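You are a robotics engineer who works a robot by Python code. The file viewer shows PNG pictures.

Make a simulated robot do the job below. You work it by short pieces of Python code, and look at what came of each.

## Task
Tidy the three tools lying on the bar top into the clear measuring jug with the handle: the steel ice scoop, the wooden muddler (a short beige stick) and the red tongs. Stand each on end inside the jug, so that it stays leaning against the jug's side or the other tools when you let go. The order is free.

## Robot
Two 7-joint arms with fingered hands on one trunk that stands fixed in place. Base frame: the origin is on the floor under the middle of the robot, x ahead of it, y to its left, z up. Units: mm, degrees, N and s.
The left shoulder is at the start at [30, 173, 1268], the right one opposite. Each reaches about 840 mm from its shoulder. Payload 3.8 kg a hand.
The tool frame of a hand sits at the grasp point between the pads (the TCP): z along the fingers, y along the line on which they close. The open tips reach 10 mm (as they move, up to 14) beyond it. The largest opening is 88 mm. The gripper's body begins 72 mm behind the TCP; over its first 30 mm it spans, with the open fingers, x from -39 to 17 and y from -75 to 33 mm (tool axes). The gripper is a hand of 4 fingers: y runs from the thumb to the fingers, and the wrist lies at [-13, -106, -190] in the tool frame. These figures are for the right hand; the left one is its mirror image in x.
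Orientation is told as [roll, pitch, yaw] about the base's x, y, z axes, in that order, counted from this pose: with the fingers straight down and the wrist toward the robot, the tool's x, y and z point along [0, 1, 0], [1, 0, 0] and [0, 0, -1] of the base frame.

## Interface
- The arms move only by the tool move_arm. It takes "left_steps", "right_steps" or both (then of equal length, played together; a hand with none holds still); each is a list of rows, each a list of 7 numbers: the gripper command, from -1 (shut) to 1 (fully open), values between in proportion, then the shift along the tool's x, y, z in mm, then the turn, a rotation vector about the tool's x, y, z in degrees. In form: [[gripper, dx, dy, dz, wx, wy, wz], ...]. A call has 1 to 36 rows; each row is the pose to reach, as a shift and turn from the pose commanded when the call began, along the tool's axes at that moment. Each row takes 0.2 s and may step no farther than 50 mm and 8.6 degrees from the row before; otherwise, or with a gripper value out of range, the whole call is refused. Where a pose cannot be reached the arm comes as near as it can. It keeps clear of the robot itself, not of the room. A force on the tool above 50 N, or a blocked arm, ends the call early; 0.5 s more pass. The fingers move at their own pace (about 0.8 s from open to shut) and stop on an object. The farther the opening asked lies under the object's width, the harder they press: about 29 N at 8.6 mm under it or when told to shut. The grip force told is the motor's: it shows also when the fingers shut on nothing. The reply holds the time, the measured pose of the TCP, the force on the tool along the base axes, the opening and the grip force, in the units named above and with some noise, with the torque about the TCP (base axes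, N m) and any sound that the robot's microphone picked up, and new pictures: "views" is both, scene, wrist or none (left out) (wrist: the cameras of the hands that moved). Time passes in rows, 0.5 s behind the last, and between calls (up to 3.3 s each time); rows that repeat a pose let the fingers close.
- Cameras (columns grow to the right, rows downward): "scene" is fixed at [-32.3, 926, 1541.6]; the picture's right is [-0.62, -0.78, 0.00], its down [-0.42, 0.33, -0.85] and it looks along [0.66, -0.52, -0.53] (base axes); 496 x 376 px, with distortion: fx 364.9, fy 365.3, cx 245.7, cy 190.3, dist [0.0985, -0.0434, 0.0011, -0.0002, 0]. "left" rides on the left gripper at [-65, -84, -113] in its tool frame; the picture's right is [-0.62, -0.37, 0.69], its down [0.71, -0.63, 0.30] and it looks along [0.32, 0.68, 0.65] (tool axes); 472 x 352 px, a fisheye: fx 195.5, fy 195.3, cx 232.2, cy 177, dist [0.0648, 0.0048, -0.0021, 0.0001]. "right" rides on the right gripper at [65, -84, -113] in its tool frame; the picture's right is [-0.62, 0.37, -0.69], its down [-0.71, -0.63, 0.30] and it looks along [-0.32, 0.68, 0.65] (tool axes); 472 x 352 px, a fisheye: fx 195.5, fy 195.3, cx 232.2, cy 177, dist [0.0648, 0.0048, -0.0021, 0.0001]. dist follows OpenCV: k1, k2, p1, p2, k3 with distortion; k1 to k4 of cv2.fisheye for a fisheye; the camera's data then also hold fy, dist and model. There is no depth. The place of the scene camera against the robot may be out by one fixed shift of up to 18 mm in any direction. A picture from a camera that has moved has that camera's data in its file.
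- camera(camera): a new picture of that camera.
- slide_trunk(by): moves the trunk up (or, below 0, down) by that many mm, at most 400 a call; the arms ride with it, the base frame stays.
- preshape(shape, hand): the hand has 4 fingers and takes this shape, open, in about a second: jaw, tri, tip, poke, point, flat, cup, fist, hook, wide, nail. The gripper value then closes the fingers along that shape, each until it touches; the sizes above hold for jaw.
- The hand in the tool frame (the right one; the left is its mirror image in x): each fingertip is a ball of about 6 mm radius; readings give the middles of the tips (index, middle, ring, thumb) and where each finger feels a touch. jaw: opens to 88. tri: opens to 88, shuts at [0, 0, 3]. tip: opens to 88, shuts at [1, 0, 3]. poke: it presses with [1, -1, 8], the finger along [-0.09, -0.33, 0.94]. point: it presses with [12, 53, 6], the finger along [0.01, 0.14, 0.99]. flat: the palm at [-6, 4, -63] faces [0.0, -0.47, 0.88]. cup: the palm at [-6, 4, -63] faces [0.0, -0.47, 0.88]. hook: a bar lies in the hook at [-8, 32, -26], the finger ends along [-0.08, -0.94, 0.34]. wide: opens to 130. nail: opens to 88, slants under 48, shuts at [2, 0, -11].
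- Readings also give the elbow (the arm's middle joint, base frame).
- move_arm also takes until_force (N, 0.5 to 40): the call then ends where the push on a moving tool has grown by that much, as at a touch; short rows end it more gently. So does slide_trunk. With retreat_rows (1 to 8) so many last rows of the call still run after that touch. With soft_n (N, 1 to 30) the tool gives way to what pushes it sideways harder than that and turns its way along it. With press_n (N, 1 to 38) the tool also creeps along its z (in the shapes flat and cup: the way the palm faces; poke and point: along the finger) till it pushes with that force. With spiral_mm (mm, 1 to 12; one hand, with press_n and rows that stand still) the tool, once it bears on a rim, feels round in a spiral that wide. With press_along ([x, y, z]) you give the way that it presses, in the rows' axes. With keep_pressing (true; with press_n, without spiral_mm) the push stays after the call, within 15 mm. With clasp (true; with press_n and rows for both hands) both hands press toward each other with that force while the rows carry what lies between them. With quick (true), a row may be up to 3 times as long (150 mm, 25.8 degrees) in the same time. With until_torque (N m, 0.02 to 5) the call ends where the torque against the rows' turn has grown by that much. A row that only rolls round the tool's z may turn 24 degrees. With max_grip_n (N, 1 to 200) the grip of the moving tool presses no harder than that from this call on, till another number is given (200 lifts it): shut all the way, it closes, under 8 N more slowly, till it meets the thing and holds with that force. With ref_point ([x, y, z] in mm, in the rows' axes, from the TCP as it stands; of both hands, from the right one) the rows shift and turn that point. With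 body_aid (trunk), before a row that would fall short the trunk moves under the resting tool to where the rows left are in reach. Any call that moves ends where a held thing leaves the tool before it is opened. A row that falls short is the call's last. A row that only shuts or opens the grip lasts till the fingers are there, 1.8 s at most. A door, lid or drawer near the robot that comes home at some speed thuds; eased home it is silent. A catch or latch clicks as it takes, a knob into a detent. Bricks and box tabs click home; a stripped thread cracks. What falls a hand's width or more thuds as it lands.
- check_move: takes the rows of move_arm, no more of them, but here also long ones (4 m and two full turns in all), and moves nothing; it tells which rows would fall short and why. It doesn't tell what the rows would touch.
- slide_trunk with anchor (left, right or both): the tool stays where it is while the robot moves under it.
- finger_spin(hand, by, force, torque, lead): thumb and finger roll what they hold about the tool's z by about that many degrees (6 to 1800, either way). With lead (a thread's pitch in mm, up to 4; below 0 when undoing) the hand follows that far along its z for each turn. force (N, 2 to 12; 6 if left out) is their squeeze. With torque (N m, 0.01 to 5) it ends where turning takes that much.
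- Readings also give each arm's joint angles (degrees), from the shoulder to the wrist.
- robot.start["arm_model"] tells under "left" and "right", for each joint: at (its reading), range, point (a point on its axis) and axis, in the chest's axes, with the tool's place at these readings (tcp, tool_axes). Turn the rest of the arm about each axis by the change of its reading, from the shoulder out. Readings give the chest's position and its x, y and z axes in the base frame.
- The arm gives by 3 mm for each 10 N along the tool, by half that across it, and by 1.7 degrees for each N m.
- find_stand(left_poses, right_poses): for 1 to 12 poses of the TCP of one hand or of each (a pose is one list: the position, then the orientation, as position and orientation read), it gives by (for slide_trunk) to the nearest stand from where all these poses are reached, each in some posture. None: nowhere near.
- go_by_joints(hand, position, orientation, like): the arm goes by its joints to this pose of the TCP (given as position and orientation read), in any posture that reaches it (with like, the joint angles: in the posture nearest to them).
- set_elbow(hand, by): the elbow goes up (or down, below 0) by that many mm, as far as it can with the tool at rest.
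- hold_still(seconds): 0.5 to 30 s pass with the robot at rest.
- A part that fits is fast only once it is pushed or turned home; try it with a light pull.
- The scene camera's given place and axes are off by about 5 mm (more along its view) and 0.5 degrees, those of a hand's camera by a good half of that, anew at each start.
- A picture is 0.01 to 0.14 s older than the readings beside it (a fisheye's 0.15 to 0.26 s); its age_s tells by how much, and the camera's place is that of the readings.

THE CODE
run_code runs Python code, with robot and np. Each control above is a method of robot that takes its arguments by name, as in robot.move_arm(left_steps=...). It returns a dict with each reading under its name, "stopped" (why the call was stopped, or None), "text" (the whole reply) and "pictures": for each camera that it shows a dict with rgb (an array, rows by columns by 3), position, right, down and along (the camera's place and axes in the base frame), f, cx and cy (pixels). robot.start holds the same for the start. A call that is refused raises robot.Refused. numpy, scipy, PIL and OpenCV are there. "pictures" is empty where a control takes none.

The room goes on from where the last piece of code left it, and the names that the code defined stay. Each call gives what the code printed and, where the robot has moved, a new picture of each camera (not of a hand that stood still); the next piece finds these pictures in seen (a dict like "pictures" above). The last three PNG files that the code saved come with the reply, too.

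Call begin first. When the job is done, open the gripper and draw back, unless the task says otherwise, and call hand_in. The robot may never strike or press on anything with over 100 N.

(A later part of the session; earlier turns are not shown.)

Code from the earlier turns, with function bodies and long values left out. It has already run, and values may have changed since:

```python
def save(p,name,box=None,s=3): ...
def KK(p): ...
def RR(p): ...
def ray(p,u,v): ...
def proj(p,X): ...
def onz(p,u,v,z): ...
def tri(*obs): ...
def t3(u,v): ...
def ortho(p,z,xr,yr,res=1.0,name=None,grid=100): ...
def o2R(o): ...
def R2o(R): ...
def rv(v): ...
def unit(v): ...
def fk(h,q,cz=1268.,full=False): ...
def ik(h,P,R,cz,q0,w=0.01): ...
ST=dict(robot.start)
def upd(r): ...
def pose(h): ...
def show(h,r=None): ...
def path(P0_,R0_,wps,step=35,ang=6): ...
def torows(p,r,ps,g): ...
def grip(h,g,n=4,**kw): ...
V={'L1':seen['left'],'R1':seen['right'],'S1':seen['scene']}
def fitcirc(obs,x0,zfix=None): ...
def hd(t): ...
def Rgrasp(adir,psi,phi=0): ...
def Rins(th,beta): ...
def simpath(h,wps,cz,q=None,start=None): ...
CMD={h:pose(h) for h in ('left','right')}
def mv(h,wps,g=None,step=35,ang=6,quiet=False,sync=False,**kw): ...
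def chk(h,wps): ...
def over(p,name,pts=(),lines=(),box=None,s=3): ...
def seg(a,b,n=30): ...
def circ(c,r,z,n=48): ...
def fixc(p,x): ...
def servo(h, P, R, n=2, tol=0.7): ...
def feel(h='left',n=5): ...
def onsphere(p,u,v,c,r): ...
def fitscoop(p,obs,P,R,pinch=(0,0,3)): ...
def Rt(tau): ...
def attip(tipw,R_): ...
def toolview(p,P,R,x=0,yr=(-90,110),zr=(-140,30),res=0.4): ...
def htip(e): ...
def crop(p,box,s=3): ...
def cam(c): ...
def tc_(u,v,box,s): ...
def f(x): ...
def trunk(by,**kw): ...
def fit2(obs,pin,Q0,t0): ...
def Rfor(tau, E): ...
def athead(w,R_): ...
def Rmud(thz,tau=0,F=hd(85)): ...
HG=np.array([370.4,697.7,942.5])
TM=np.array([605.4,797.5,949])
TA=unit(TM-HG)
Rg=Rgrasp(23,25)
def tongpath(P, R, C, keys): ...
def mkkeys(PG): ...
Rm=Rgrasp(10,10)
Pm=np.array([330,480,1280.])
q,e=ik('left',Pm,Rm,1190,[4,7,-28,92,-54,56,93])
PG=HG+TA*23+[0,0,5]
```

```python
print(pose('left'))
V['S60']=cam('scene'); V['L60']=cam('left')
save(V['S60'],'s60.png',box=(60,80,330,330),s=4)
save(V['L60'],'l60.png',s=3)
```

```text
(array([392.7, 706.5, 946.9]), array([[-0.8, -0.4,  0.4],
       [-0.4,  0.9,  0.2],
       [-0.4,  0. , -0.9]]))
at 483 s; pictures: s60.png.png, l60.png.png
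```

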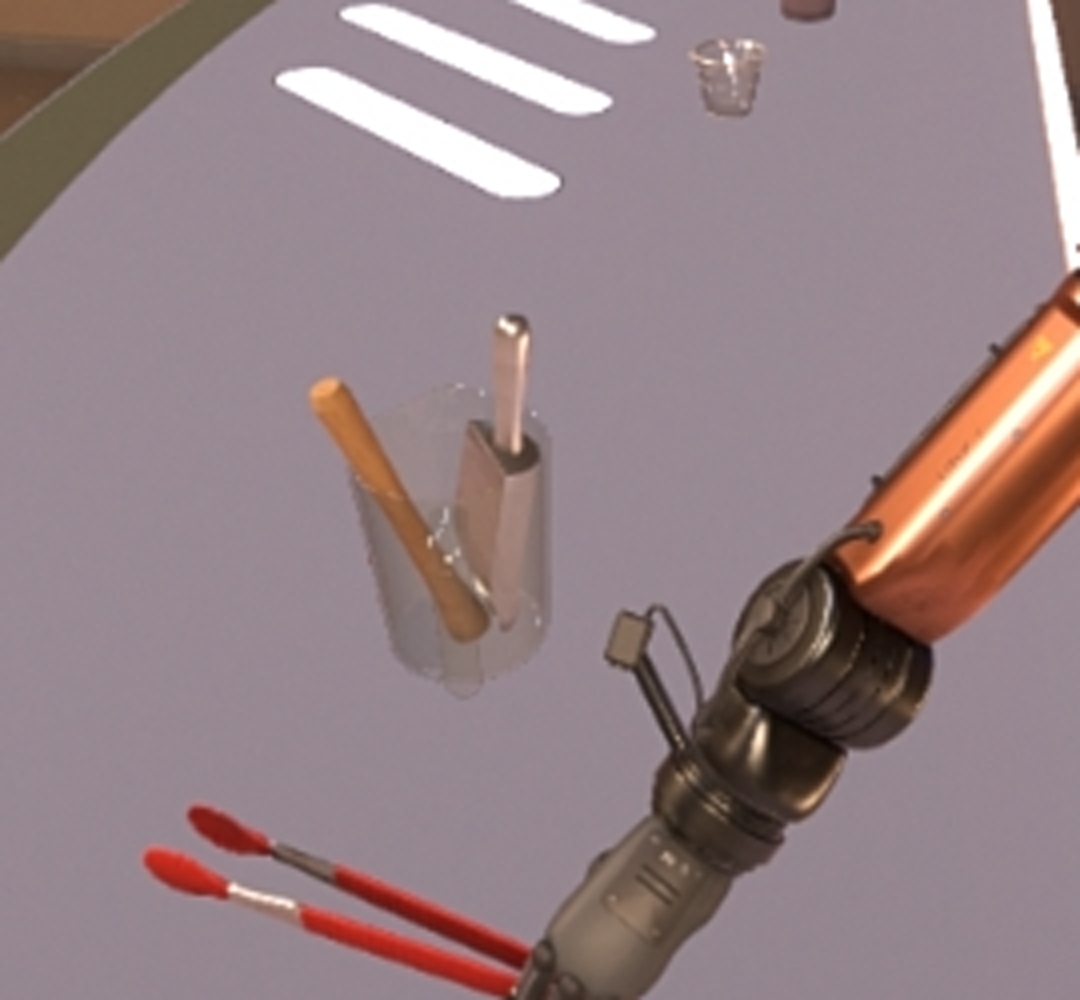

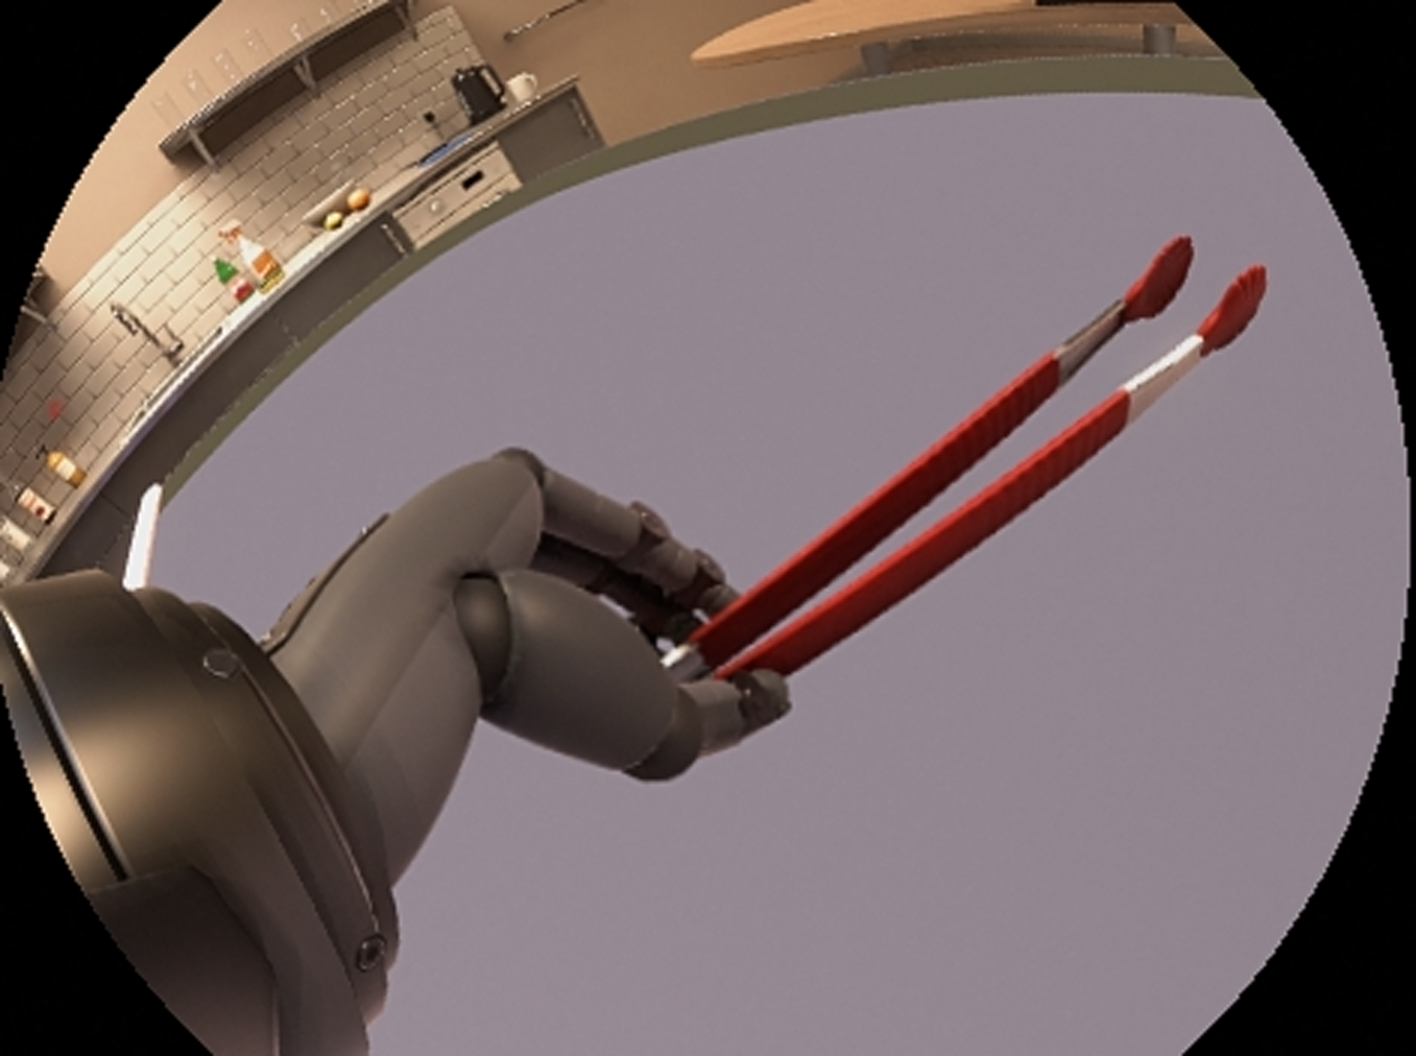

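```python
bx=(60,80,330,330)
A,ea=tri((V['S60'],*tc_(143,857,bx,4)),(V['L60'],*t3(1187,238)))
B,eb=tri((V['S60'],*tc_(188,815,bx,4)),(V['L60'],*t3(1260,267)))
print(A,ea,B,eb,np.linalg.norm(A-B))
P,R=CMD['left'];print(P,R2o(R))
TM2=(A+B)/2;TM2[2]=948
u=unit(TM2-HG);C=TM2-27*u
print('C',C,'tool',R.T@(C-P),R.T@(TM2-P),'hinge',R.T@(HG-P))
d=P-C;print(np.degrees(np.arctan2(d[1],d[0])),np.degrees(np.arcsin(d[2]/np.linalg.norm(d))))
TP=tongpath(P,R,C,mkkeys(P))
Ct=R.T@(C-P)
for p,r in TP: print(p,R2o(r),'C',p+r@Ct)
q=simpath('left',TP,ST['chest position'][2])
print(chk('left',TP))
```

```text
[590.  831.5 951.2] [0.2 0.2] [604.5 803.4 951.5] [0.7 0.7] 31.72293323108682
[392.2 707.5 946.1] [-25.   0. 113.]
C [573.4 804.8 947.4] tool [-186.2   18.8   85.4] [-210.8   21.1   96.2] hinge [23.2 -0.5 -6.8]
-151.75187390662953 -0.3680644673921306
[380.4 702.1 968.3] [-19.2   0.5 107.8] C [568.8 782.1 948.6]
[368.6 696.8 988.2] [-13.7   1.  107.9] C [554.4 775.6 949. ]
[ 356.8  691.4 1007.9] [ -8.2   1.5 108. ] C [538.3 768.4 949.5]
[ 345.   686.  1027.3] [ -2.7   2.  108.1] C [520.5 760.5 950.2]
[ 336.2  679.5 1046. ] [  2.8   2.5 107.6] C [505.1 748.6 951.1]
[ 327.5  673.  1064. ] [  8.3   2.9 107.1] C [488.  736.2 952. ]
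[ 318.8  666.5 1081. ] [ 13.8   3.3 106.7] C [469.3 723.5 952.9]
[ 310.   660.  1096.8] [ 19.2   3.7 106.2] C [449.  710.6 953.9]
[ 311.2  650.  1106.1] [22.7  3.9 99. ] C [446.9 680.1 954.5]
[ 312.5  640.  1114.9] [26.3  4.1 91.7] C [441.4 651.3 955.1]
[ 313.8  630.  1123. ] [29.8  4.3 84.5] C [433.1 624.8 955.6]
[ 315.   620.  1130.5] [33.3  4.5 77.2] C [422.3 601.1 956.1]
[ 328.8  612.5 1137.3] [36.8  4.6 66.3] C [420.2 576.9 956.6]
[ 342.5  605.  1143.4] [40.3  4.8 55.3] C [415.8 558.3 957. ]
[ 356.2  597.5 1148.7] [43.8  4.9 44.4] C [410.7 545.4 957.4]
[ 370.   590.  1153.3] [47.3  5.  33.4] C [406.5 537.9 957.7]
[ 385.   590.  1156.6] [50.3  5.1 26.2] C [409.6 542.8 957.9]
[ 400.   590.  1159.3] [53.3  5.1 18.9] C [414.6 549.8 958.1]
[ 415.   590.  1161.4] [56.3  5.2 11.7] C [422.  558.6 958.3]
[ 430.  590. 1163.] [59.3  5.2  4.5] C [431.9 568.6 958.4]
[ 440.   591.2 1163.5] [60.9  5.2  0.6] C [440.3 575.1 958.4]
[ 450.   592.5 1163.9] [62.4  5.2 -3.2] C [449.4 581.8 958.5]
[ 460.   593.8 1164.1] [63.9  5.2 -7.1] C [459.3 588.4 958.5]
[ 470.   595.  1164.2] [ 65.4   5.2 -11. ] C [470.  595.  958.5]
[380.4 702.1 968.3] [-19.2   0.5 107.8] q [ 33.   43.6 -30.3  82.  -61.2  15.3 121.3] err 0.0 elb [ 225.   385.3 1340.1] wr [ 341.6  580.2 1144.5] 515
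[368.6 696.8 988.2] [-13.7   1.  107.9] q [ 36.   39.4 -23.6  81.4 -56.2  24.3 109.2] err 0.0 elb [ 207.3  389.4 1355.4] wr [ 345.6  581.6 1171.6] 517
[ 356.8  691.4 1007.9] [ -8.2   1.5 108. ] q [ 37.4  36.7 -19.8  80.2 -52.4  32.5 100.1] err 0.0 elb [ 196.7  389.4 1366.2] wr [ 350.3  583.2 1196.8] 520
[ 345.   686.  1027.3] [ -2.7   2.  108.1] q [ 38.   34.9 -17.6  78.4 -49.7  40.3  92.8] err 0.0 elb [ 190.3  387.8 1373.9] wr [ 355.4  584.9 1219.9] 526
[ 336.2  679.5 1046. ] [  2.8   2.5 107.6] q [ 37.8  33.7 -16.3  76.2 -48.   47.6  86.3] err 0.0 elb [ 187.4  385.4 1379.2] wr [ 362.5  585.4 1240.6] 532
[ 327.5  673.  1064. ] [  8.3   2.9 107.1] q [ 37.3  33.1 -15.6  73.8 -47.1  54.6  80.7] err 0.0 elb [ 186.8  383.  1382.5] wr [ 369.9  585.4 1258.8] 539
[ 318.8  666.5 1081. ] [ 13.8   3.3 106.7] q [ 36.5  32.8 -15.3  71.4 -46.8  61.2  75.7] err 0.0 elb [ 187.7  380.7 1384.2] wr [ 377.4  584.9 1274.2] 545
[ 310.   660.  1096.8] [ 19.2   3.7 106.2] q [ 35.7  32.9 -15.4  69.  -47.   67.4  71.1] err 0.0 elb [ 189.9  378.6 1384.6] wr [ 384.9  584.  1286.6] 551
[ 311.2  650.  1106.1] [22.7  3.9 99. ] q [ 33.9  30.6 -14.9  72.8 -50.4  66.4  66.5] err 0.0 elb [ 185.4  370.9 1396. ] wr [ 386.8  567.3 1292.9] 541
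[ 312.5  640.  1114.9] [26.3  4.1 91.7] q [ 31.9  28.2 -14.5  76.9 -54.2  65.2  62.5] err 0.0 elb [ 180.1  362.9 1407.2] wr [ 387.9  549.1 1297.9] 530
[ 313.8  630.  1123. ] [29.8  4.3 84.5] q [ 29.9  25.8 -14.1  81.3 -58.4  63.8  59.1] err 0.0 elb [ 173.9  354.9 1418.1] wr [ 387.7  529.6 1301.6] 517
[ 315.   620.  1130.5] [33.3  4.5 77.2] q [ 27.8  23.3 -13.8  86.  -63.   62.3  56.4] err 0.0 elb [ 166.6  346.9 1428.5] wr [ 385.8  508.9 1304. ] 502
[ 328.8  612.5 1137.3] [36.8  4.6 66.3] q [ 25.8  21.2 -12.9  90.4 -69.   58.8  52.3] err 0.0 elb [ 160.5  339.6 1437.1] wr [ 386.2  486.  1305. ] 488
[ 342.5  605.  1143.4] [40.3  4.8 55.3] q [ 24.   19.1 -12.2  95.1 -75.7  54.8  49.1] err 0.0 elb [ 152.8  333.  1445.2] wr [ 382.6  464.3 1304.7] 471
[ 356.2  597.5 1148.7] [43.8  4.9 44.4] q [ 22.6  16.8 -11.6 100.  -83.2  50.3  46.9] err 0.0 elb [ 143.6  327.5 1452.8] wr [ 375.1  445.  1303.1] 453
[ 370.   590.  1153.3] [47.3  5.  33.4] q [ 21.8  14.5 -11.2 104.8 -92.1  45.3  46. ] err 0.0 elb [ 133.5  323.2 1459.5] wr [ 364.   429.2 1300.1] 435
[ 385.   590.  1156.6] [50.3  5.1 26.2] q [ 21.6  14.2 -11.1 106.2 -98.8  41.9  45.6] err 0.0 elb [ 132.3  322.6 1460.3] wr [ 361.6  424.7 1296.5] 429
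[ 400.   590.  1159.3] [53.3  5.1 18.9] q [  21.9   14.   -11.   107.6 -106.9   38.3   46.6] err 0.0 elb [ 131.   322.7 1460.7] wr [ 357.6  422.5 1291.9] 424
[ 415.   590.  1161.4] [56.3  5.2 11.7] q [  22.9   13.9  -10.6  108.8 -116.7   34.7   49.4] err 0.0 elb [ 129.7  324.  1460.5] wr [ 352.6  422.9 1286.3] 419
[ 430.  590. 1163.] [59.3  5.2  4.5] q [  25.    13.9   -9.4  109.8 -128.9   31.4   54.4] err 0.0 elb [ 128.3  326.9 1459.3] wr [ 346.9  426.1 1279.8] 415
[ 440.   591.2 1163.5] [60.9  5.2  0.6] q [  26.7   14.4   -8.4  109.5 -136.1   29.6   57.7] err 0.0 elb [ 129.2  329.8 1457.3] wr [ 345.7  430.6 1276.2] 416
[ 450.   592.5 1163.9] [62.4  5.2 -3.2] q [  28.9   14.9   -6.9  109.1 -144.    28.1   61.6] err 0.0 elb [ 129.9  333.6 1454.8] wr [ 344.6  435.9 1272.4] 418
[ 460.   593.8 1164.1] [63.9  5.2 -7.1] q [  31.8   15.5   -4.7  108.5 -152.5   26.9   66.1] err 0.0 elb [ 130.4  338.3 1451.7] wr [ 343.6  442.1 1268.4] 420
[ 470.   595.  1164.2] [ 65.4   5.2 -11. ] q [  36.7   16.2   -0.1  107.7 -161.    26.1   70. ] err 0.0 elb [ 129.2  345.8 1447.2] wr [ 342.8  449.2 1264.1] 424
every row is in reach
left fingertips at the last pose, as now bent (base frame): [[478.0, 593.0, 1159.0], [480.0, 599.0, 1171.0], [479.0, 602.0, 1185.0], [454.0, 599.0, 1165.0]]
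at 483 s; pictures: scene
```

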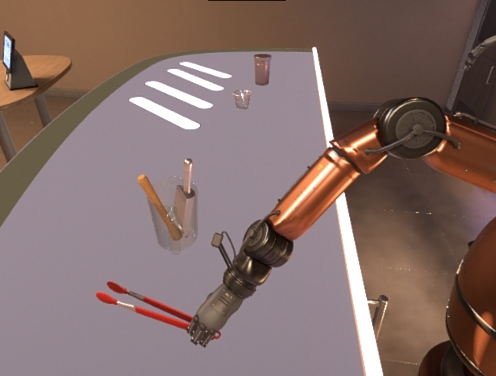

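```python
def mkkeys(PG):
    K0=np.array([(PG[0],PG[1],208.2,0),(345,686,208,22),(310,660,203,44),(315,620,172,58),(370,590,127,72),(430,590,97,84),(470,595,79,90)])
    return [K0[i]+(K0[i+1]-K0[i])*t for i in range(len(K0)-1) for t in (.25,.5,.75,1)]
TP=tongpath(P,R,C,mkkeys(P))
mv('left',TP[:1],step=4,ang=1.5)
feel(n=3)
mv('left',TP[1:4],step=8,ang=2.5)
feel(n=3)
V['L61']=cam('left');V['S61']=cam('scene')
p,r=pose('left')
At,Bt=R.T@(A-P),R.T@(B-P)
over(V['L61'],'l61',pts=[p+r@At,p+r@Bt],s=3)
over(V['S61'],'s61',pts=[p+r@At,p+r@Bt],box=(60,110,330,376),s=4)
```

```text
left P [380.1 700.7 967.6] o [-19.2   0.6 112.7] F [-0.8 -0.3  0.2] T [0.02, 0.0, -0.01] w 11.2 gf 15.9 
   q [ 32.2  44.2 -30.1  81.2 -59.7  19.6 124.3] elb [ 228.2  383.9 1336.5] cz 1190.9 stopped None
   left_touch [[-5.0, 6.4, 2.5], [9.1, 5.9, 3.4], [22.7, 3.5, -0.2], [0.8, -13.2, 2.3]]
index [-4.6 10.2  2.5] [-4.5  5.7  3. ] d [ 0.1 -4.5  0.5] 3
middle [8.2 8.7 3. ] [8.9 5.1 3.2] d [ 0.7 -3.6  0.2] 3
ring [22.3  8.2 -0.1] [22.5  4.   0.1] d [ 0.2 -4.2  0.2] 3
thumb [  0.6 -17.2   1.9] [  0.6 -12.9   2.4] d [0.  4.4 0.5] 3
w [11.1, 11.2, 11.1] gf 16.6 F [-0.63, 0.0, -0.6]
left P [ 342.8  684.9 1027.2] o [ -2.8   2.1 113. ] F [ 0.5  0.5 -0.2] T [0.07, -0.04, -0.03] w 11.1 gf 16.3 
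   q [ 37.2  35.8 -18.3  76.9 -48.4  43.5  96.1] elb [ 193.9  385.1 1372.2] cz 1190.9 stopped None
   left_touch [[-4.8, 6.2, 2.5], [9.0, 5.3, 2.9], [22.6, 3.9, 0.2], [0.7, -12.6, 2.2]]
index [-4.6 10.2  2.5] [-4.9  6.4  2.8] d [-0.3 -3.8  0.3] 3
middle [8.2 8.7 3. ] [8.7 4.9 3.2] d [ 0.5 -3.8  0.2] 3
ring [22.3  8.2 -0.1] [23.   3.4 -0.4] d [ 0.7 -4.8 -0.3] 3
thumb [  0.9 -16.1   1.7] [  1.  -13.2   1.8] d [0.1 2.9 0.1] 3
w [11.1, 11.1, 11.1] gf 16.1 F [-0.53, 0.0, -0.6]
at 490 s; pictures: scene, left, l61.png, s61.png
```

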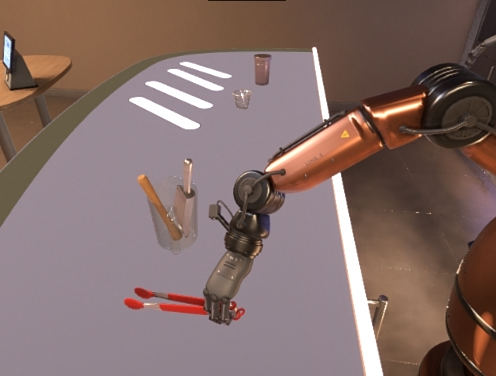

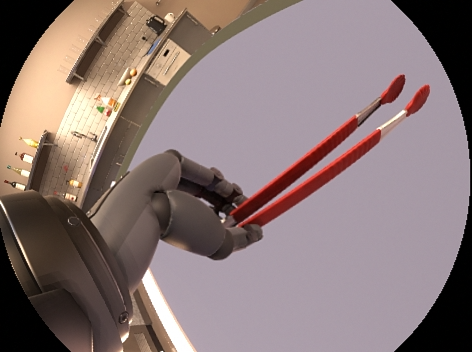

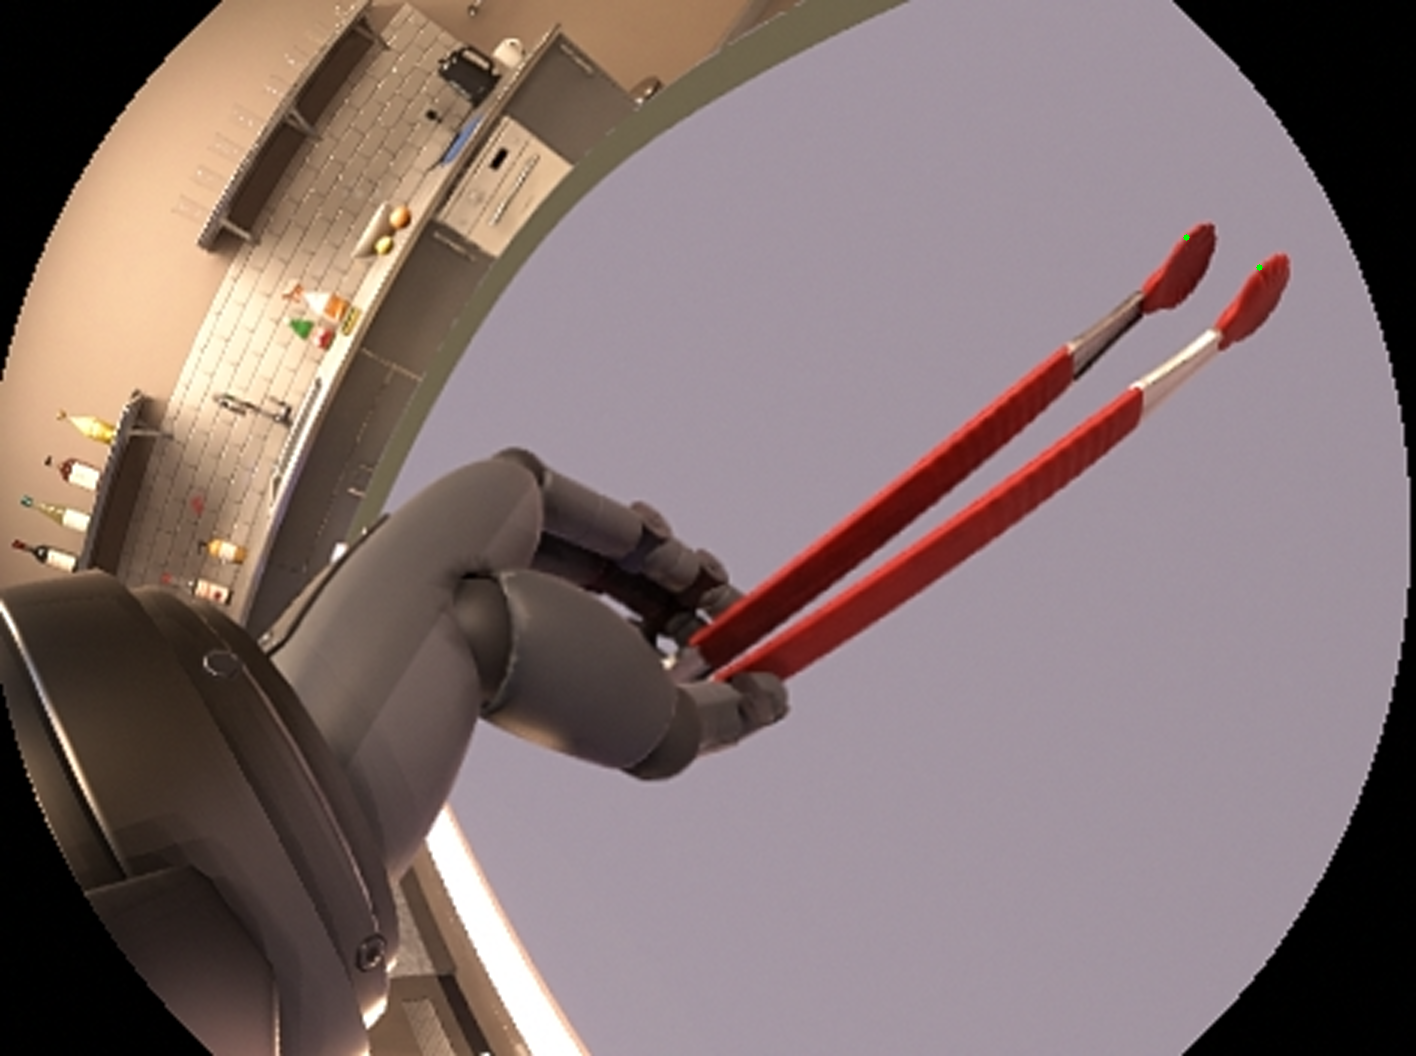

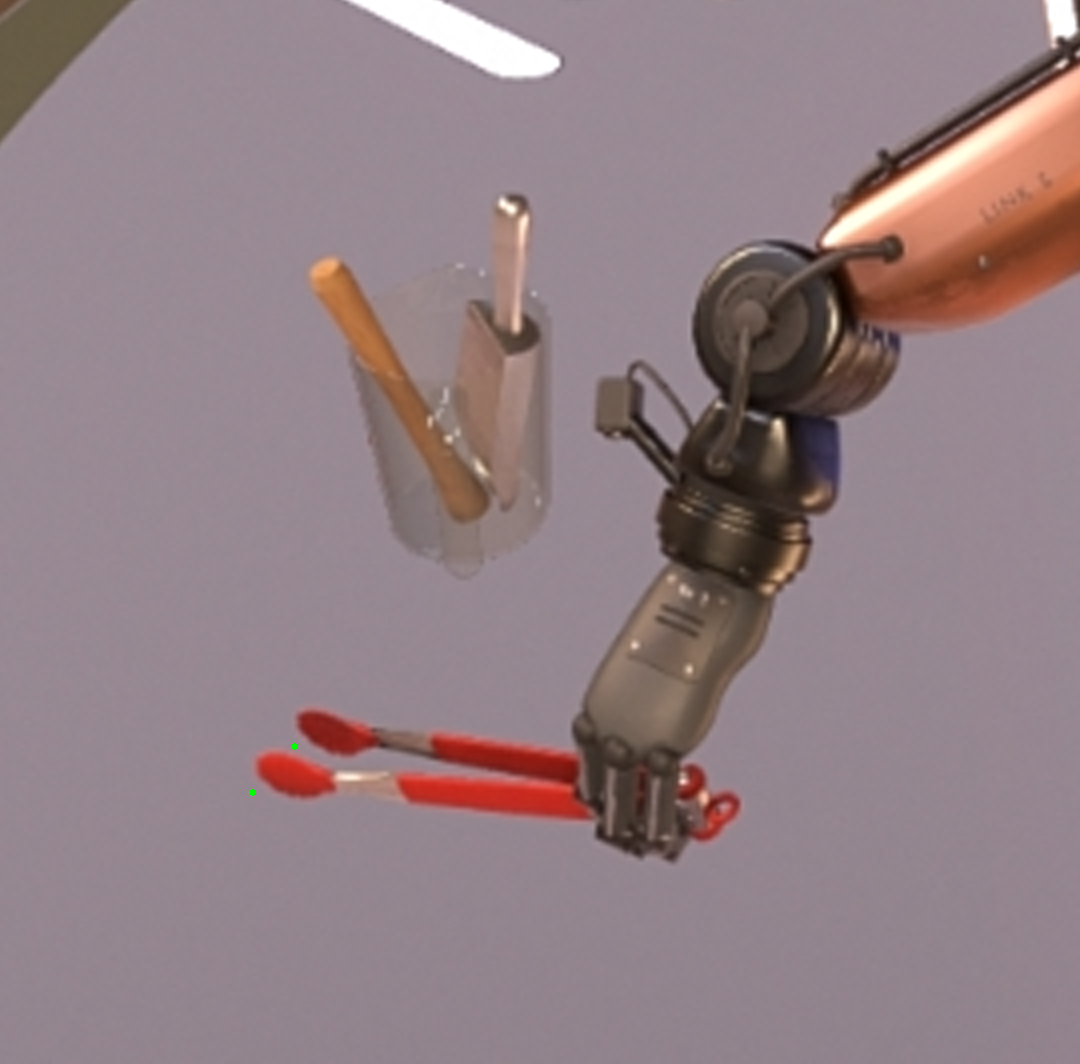

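```python
bx=(60,110,330,376)
A1,ea=tri((V['S61'],*tc_(257,766,bx,4)),(V['L61'],*t3(1209,225)))
B1,eb=tri((V['S61'],*tc_(297,717,bx,4)),(V['L61'],*t3(1283,255)))
print(A1,ea,B1,eb,np.linalg.norm(A1-B1))
print(p+r@At,p+r@Bt)
print(r.T@(A1-p),r.T@(B1-p),At,Bt)
```

```text
[534.1 794.4 952. ] [0.1 0.1] [547.9 766.3 954.9] [1. 1.] 31.4735213712665
[527.5 800.8 943.5] [542.1 772.6 943.9]
[-215.    28.2   84.7] [-216.8   -3.2   83. ] [-211.1   36.9   92.8] [-213.4    5.3   93.6]
at 490 s; pictures: none, as the robot has not moved
```

```python
At,Bt=r.T@(A1-p),r.T@(B1-p)
mv('left',TP[4:12],step=10,ang=3,until_force=8)
feel(n=3)
V['L62']=cam('left');V['S62']=cam('scene')
p,r=pose('left')
over(V['L62'],'l62',pts=[p+r@At,p+r@Bt],s=3)
over(V['S62'],'s62',pts=[p+r@At,p+r@Bt],box=(100,90,370,356),s=4)
```

```text
left P [ 315.5  619.  1130.5] o [33.1  4.4 79. ] F [-0.3 -0.5 -0.1] T [0.03, -0.06, 0.05] w 11.1 gf 16.6 
   q [ 28.4  23.7 -12.9  85.2 -62.7  63.9  57.4] elb [ 170.3  351.6 1426.2] cz 1190.8 stopped None
   left_touch [[-4.7, 6.3, 3.0], [8.6, 3.6, 3.7], [22.1, 1.8, 0.1], [0.1, -11.9, 1.5]]
index [-4.6  9.3  3.2] [-4.5  6.8  3. ] d [ 0.1 -2.5 -0.2] 3
middle [8.9 8.1 2.6] [8.8 3.8 3.1] d [-0.1 -4.3  0.5] 3
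ring [22.3  6.1 -1. ] [22.1  1.9 -0.4] d [-0.2 -4.2  0.6] 3
thumb [  0.1 -16.    1.9] [  0.  -12.2   2.3] d [-0.   3.8  0.4] 3
w [11.1, 11.1, 11.0] gf 16.2 F [-0.07, 0.27, -1.0]
at 497 s; pictures: scene, left, l62.png, s62.png
```

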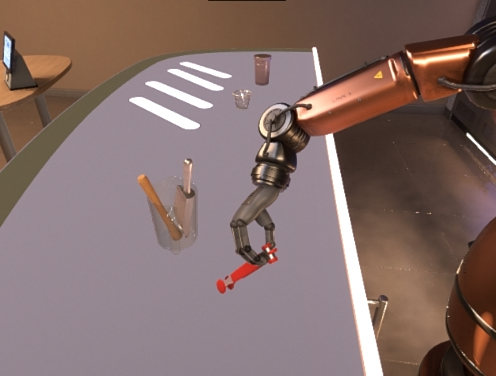

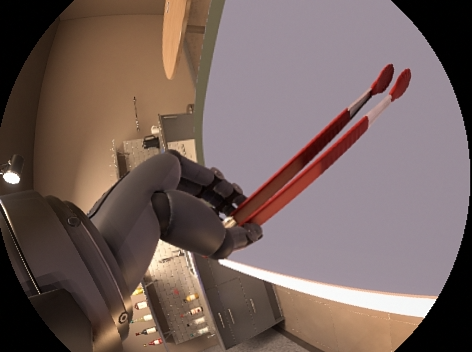

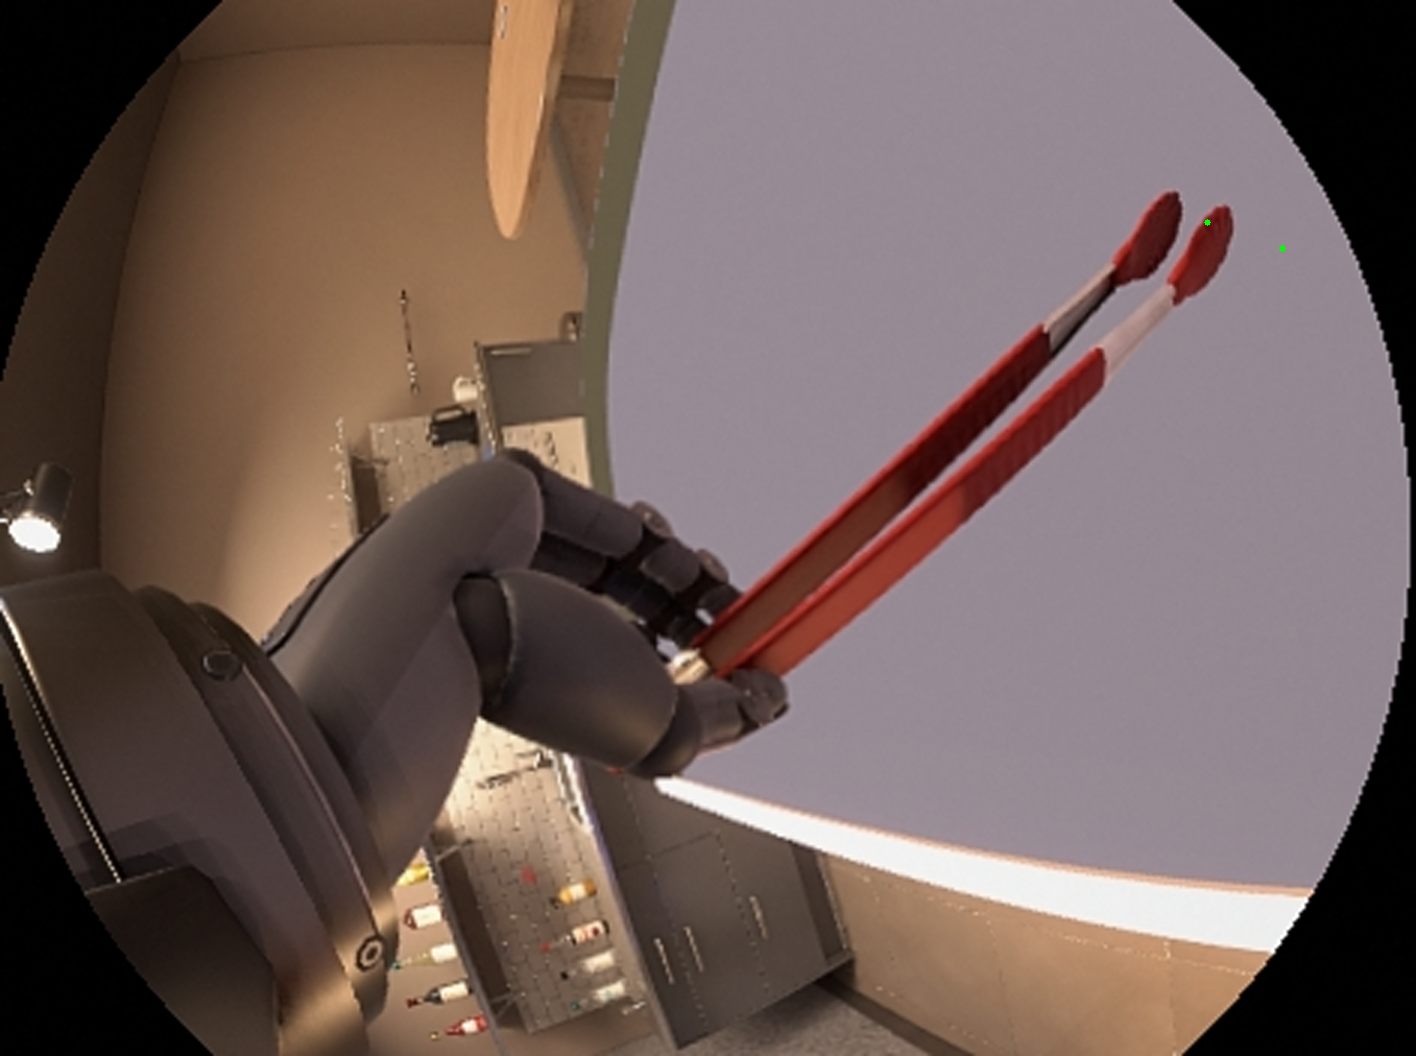

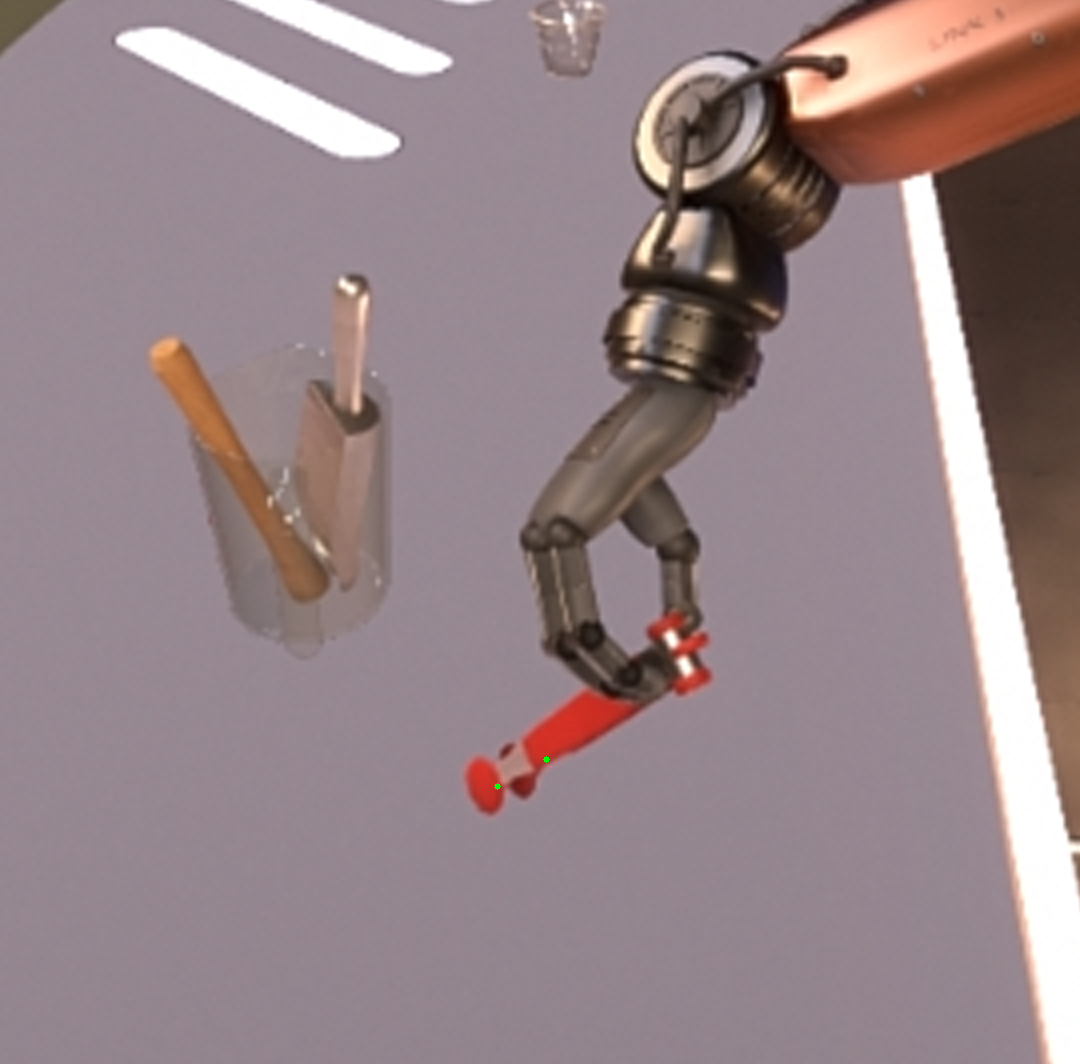

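```python
P_,R_=CMD['left']
mv('left',[(P_+[0,0,10],R_)],step=3)
feel(n=4)
V['L63']=cam('left');V['S63']=cam('scene')
p,r=pose('left')
over(V['L63'],'l63',pts=[p+r@At,p+r@Bt],s=3)
over(V['S63'],'s63',pts=[p+r@At,p+r@Bt],box=(180,200,320,320),s=8)
```

```text
left P [ 313.9  619.  1140.1] o [33.1  4.6 79.1] F [-0.4  0.6 -0.2] T [0.06, 0.0, 0.01] w 11.0 gf 11.1 
   q [ 28.3  22.9 -12.8  84.6 -62.2  64.7  56.2] elb [ 164.8  347.1 1430.2] cz 1190.8 stopped None
   left_touch [[-5.8, 5.4, 2.4], [9.1, 4.9, 3.9], [23.3, 3.4, 1.1], [3.1, -15.2, 2.9]]
index [-4.6  9.3  3.2] [-5.3  6.   3. ] d [-0.8 -3.3 -0.2] 4
middle [9.4 9.3 3.8] [8.6 4.8 4. ] d [-0.8 -4.6  0.2] 4
ring [23.   8.1  0.4] [23.3  4.2  1.4] d [ 0.3 -3.9  1. ] 4
thumb [  2.6 -19.2   2.7] [  1.8 -15.2   3.1] d [-0.8  4.   0.4] 4
w [11.0, 11.5, 11.5, 11.7] gf 11.1 F [-0.52, 0.12, -0.03]
at 501 s; pictures: scene, left, l63.png, s63.png
```

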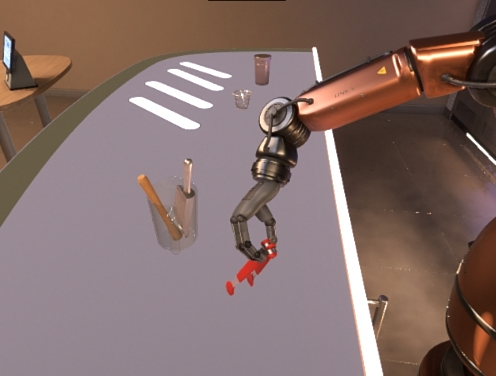

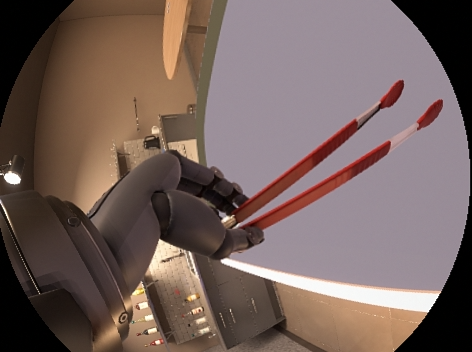

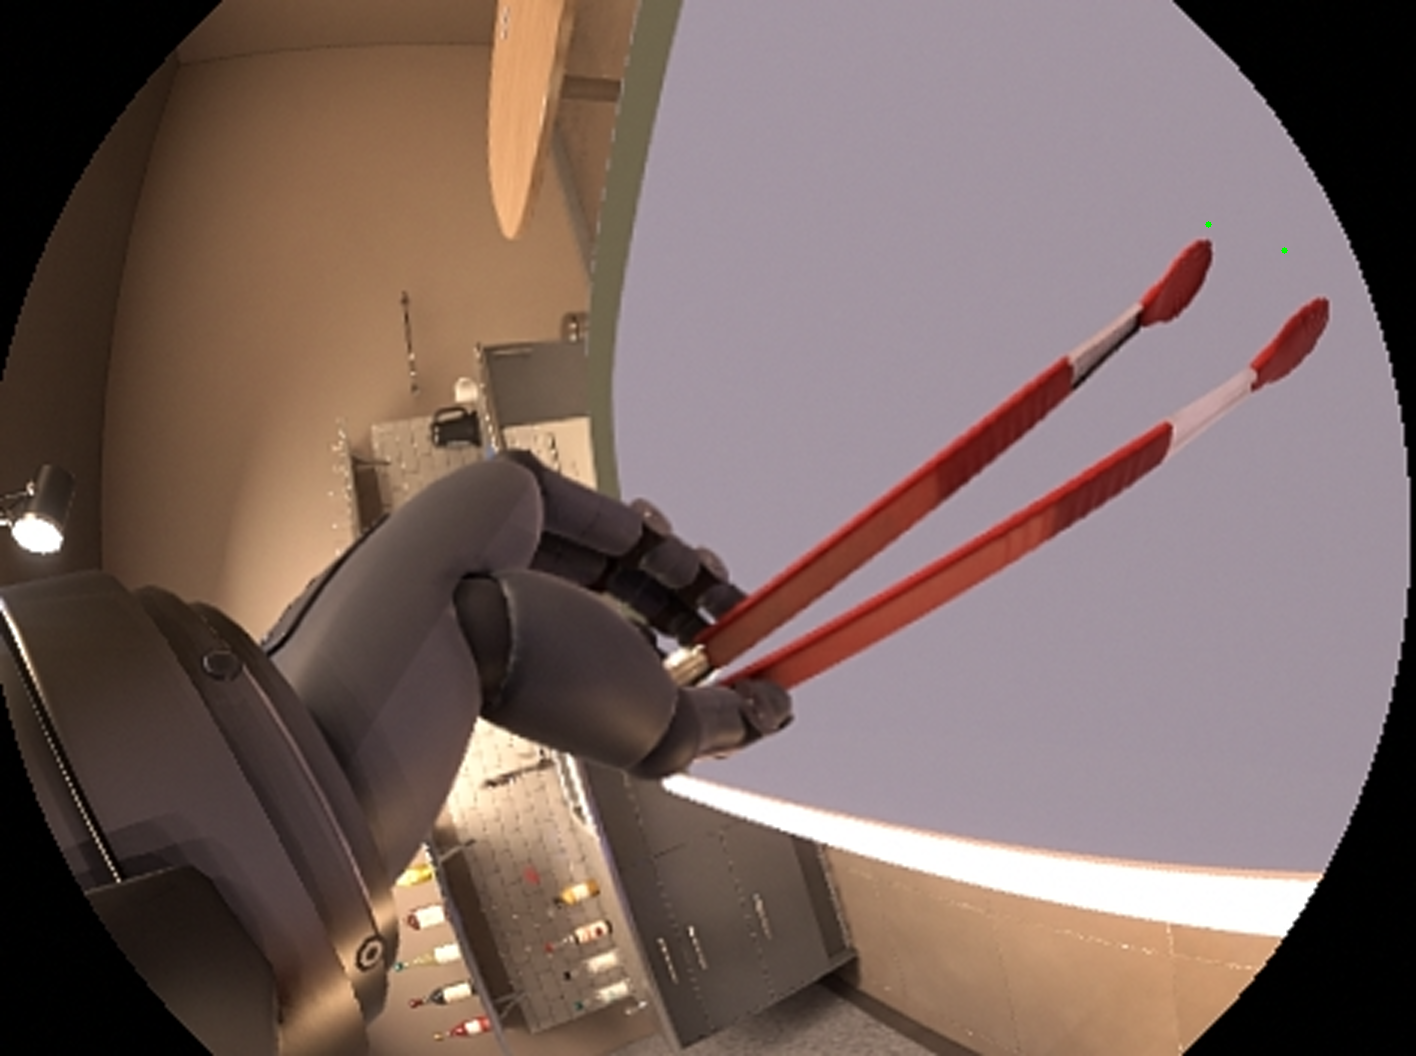

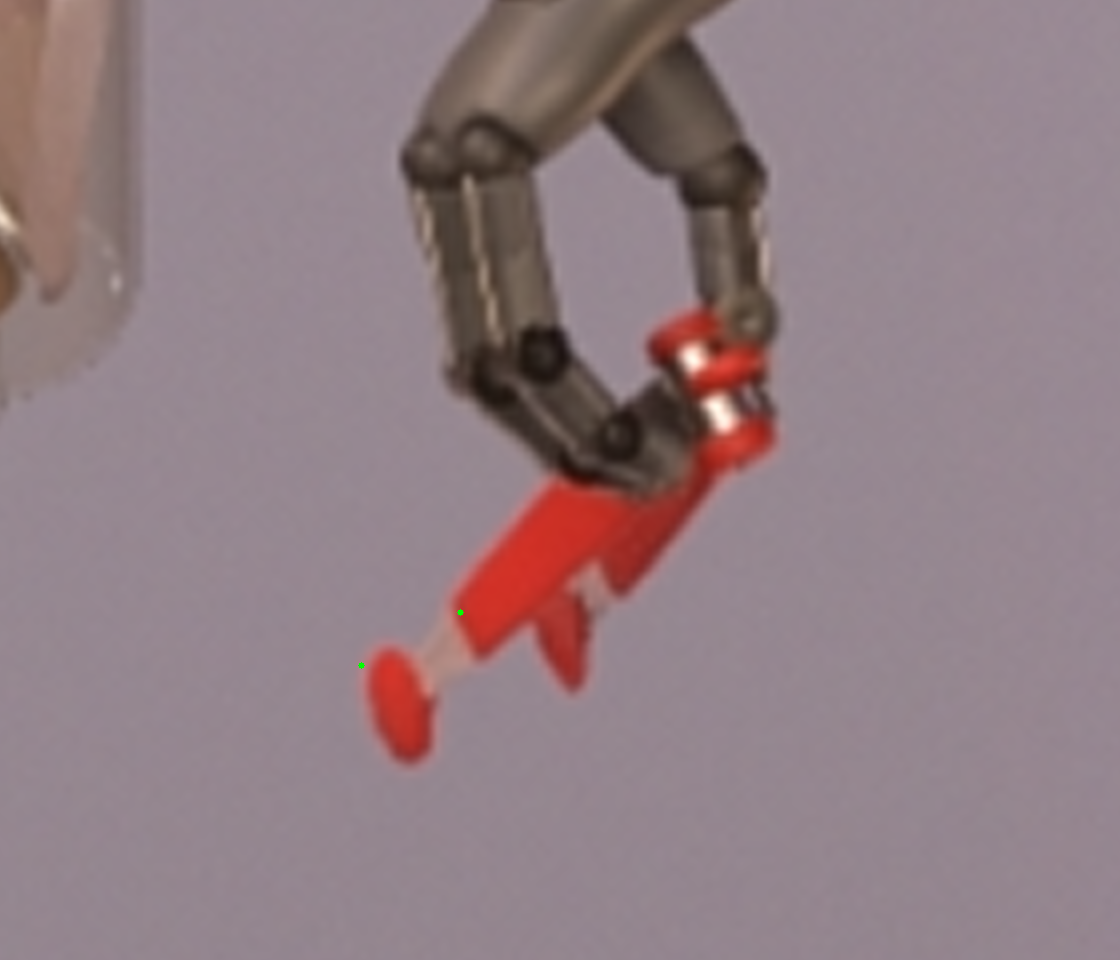

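```python
bx=(180,200,320,320)
A2,ea=tri((V['S63'],*tc_(402,705,bx,8)),(V['L63'],*t3(1182,280)))
B2,eb=tri((V['S63'],*tc_(562,635,bx,8)),(V['L63'],*t3(1294,338)))
print(A2,ea,B2,eb,np.linalg.norm(A2-B2))
print(r.T@(A2-p),r.T@(B2-p),'orig C',Ct)
H2=onsphere(V['S63'],*tc_(715,385,bx,8),p,30) if False else None
over(V['S63'],'s63',pts=[p+r@np.array(x) for x in ([23.2,-.5,-6.8],[0,0,0],[23,8,.4],[2.6,-19,2.7])],box=(230,220,300,280),s=14)
over(V['L63'],'l63',pts=[p+r@np.array(x) for x in ([23.2,-.5,-6.8],[-4.6,9.3,3.2],[-5.3,6,3],[2.6,-19.2,2.7],[1.8,-15.2,3.1])],box=(200,170,310,260),s=10)
feel(n=2)
```

```text
[424.2 609.8 957.6] [0.2 0.2] [416.1 562.6 959.8] [0. 0.] 47.92229596431416
[-191.1   26.4   91.9] [-192.8  -21.5   92.8] orig C [-186.2   18.8   85.4]
index [-4.6  9.3  3.2] [-5.9  6.2  2.5] d [-1.3 -3.1 -0.7] 2
middle [9.4 8.8 3.5] [9.2 4.8 3.1] d [-0.2 -4.  -0.4] 2
ring [23.1  7.4 -0.4] [23.7  2.8  1.1] d [ 0.6 -4.7  1.5] 2
thumb [  1.  -18.3   2.9] [  0.3 -13.8   3.2] d [-0.7  4.6  0.3] 2
w [11.9, 12.4] gf 14.5 F [-0.5, -0.2, 0.35]
at 502 s; pictures: scene, s63.png, l63.png
```

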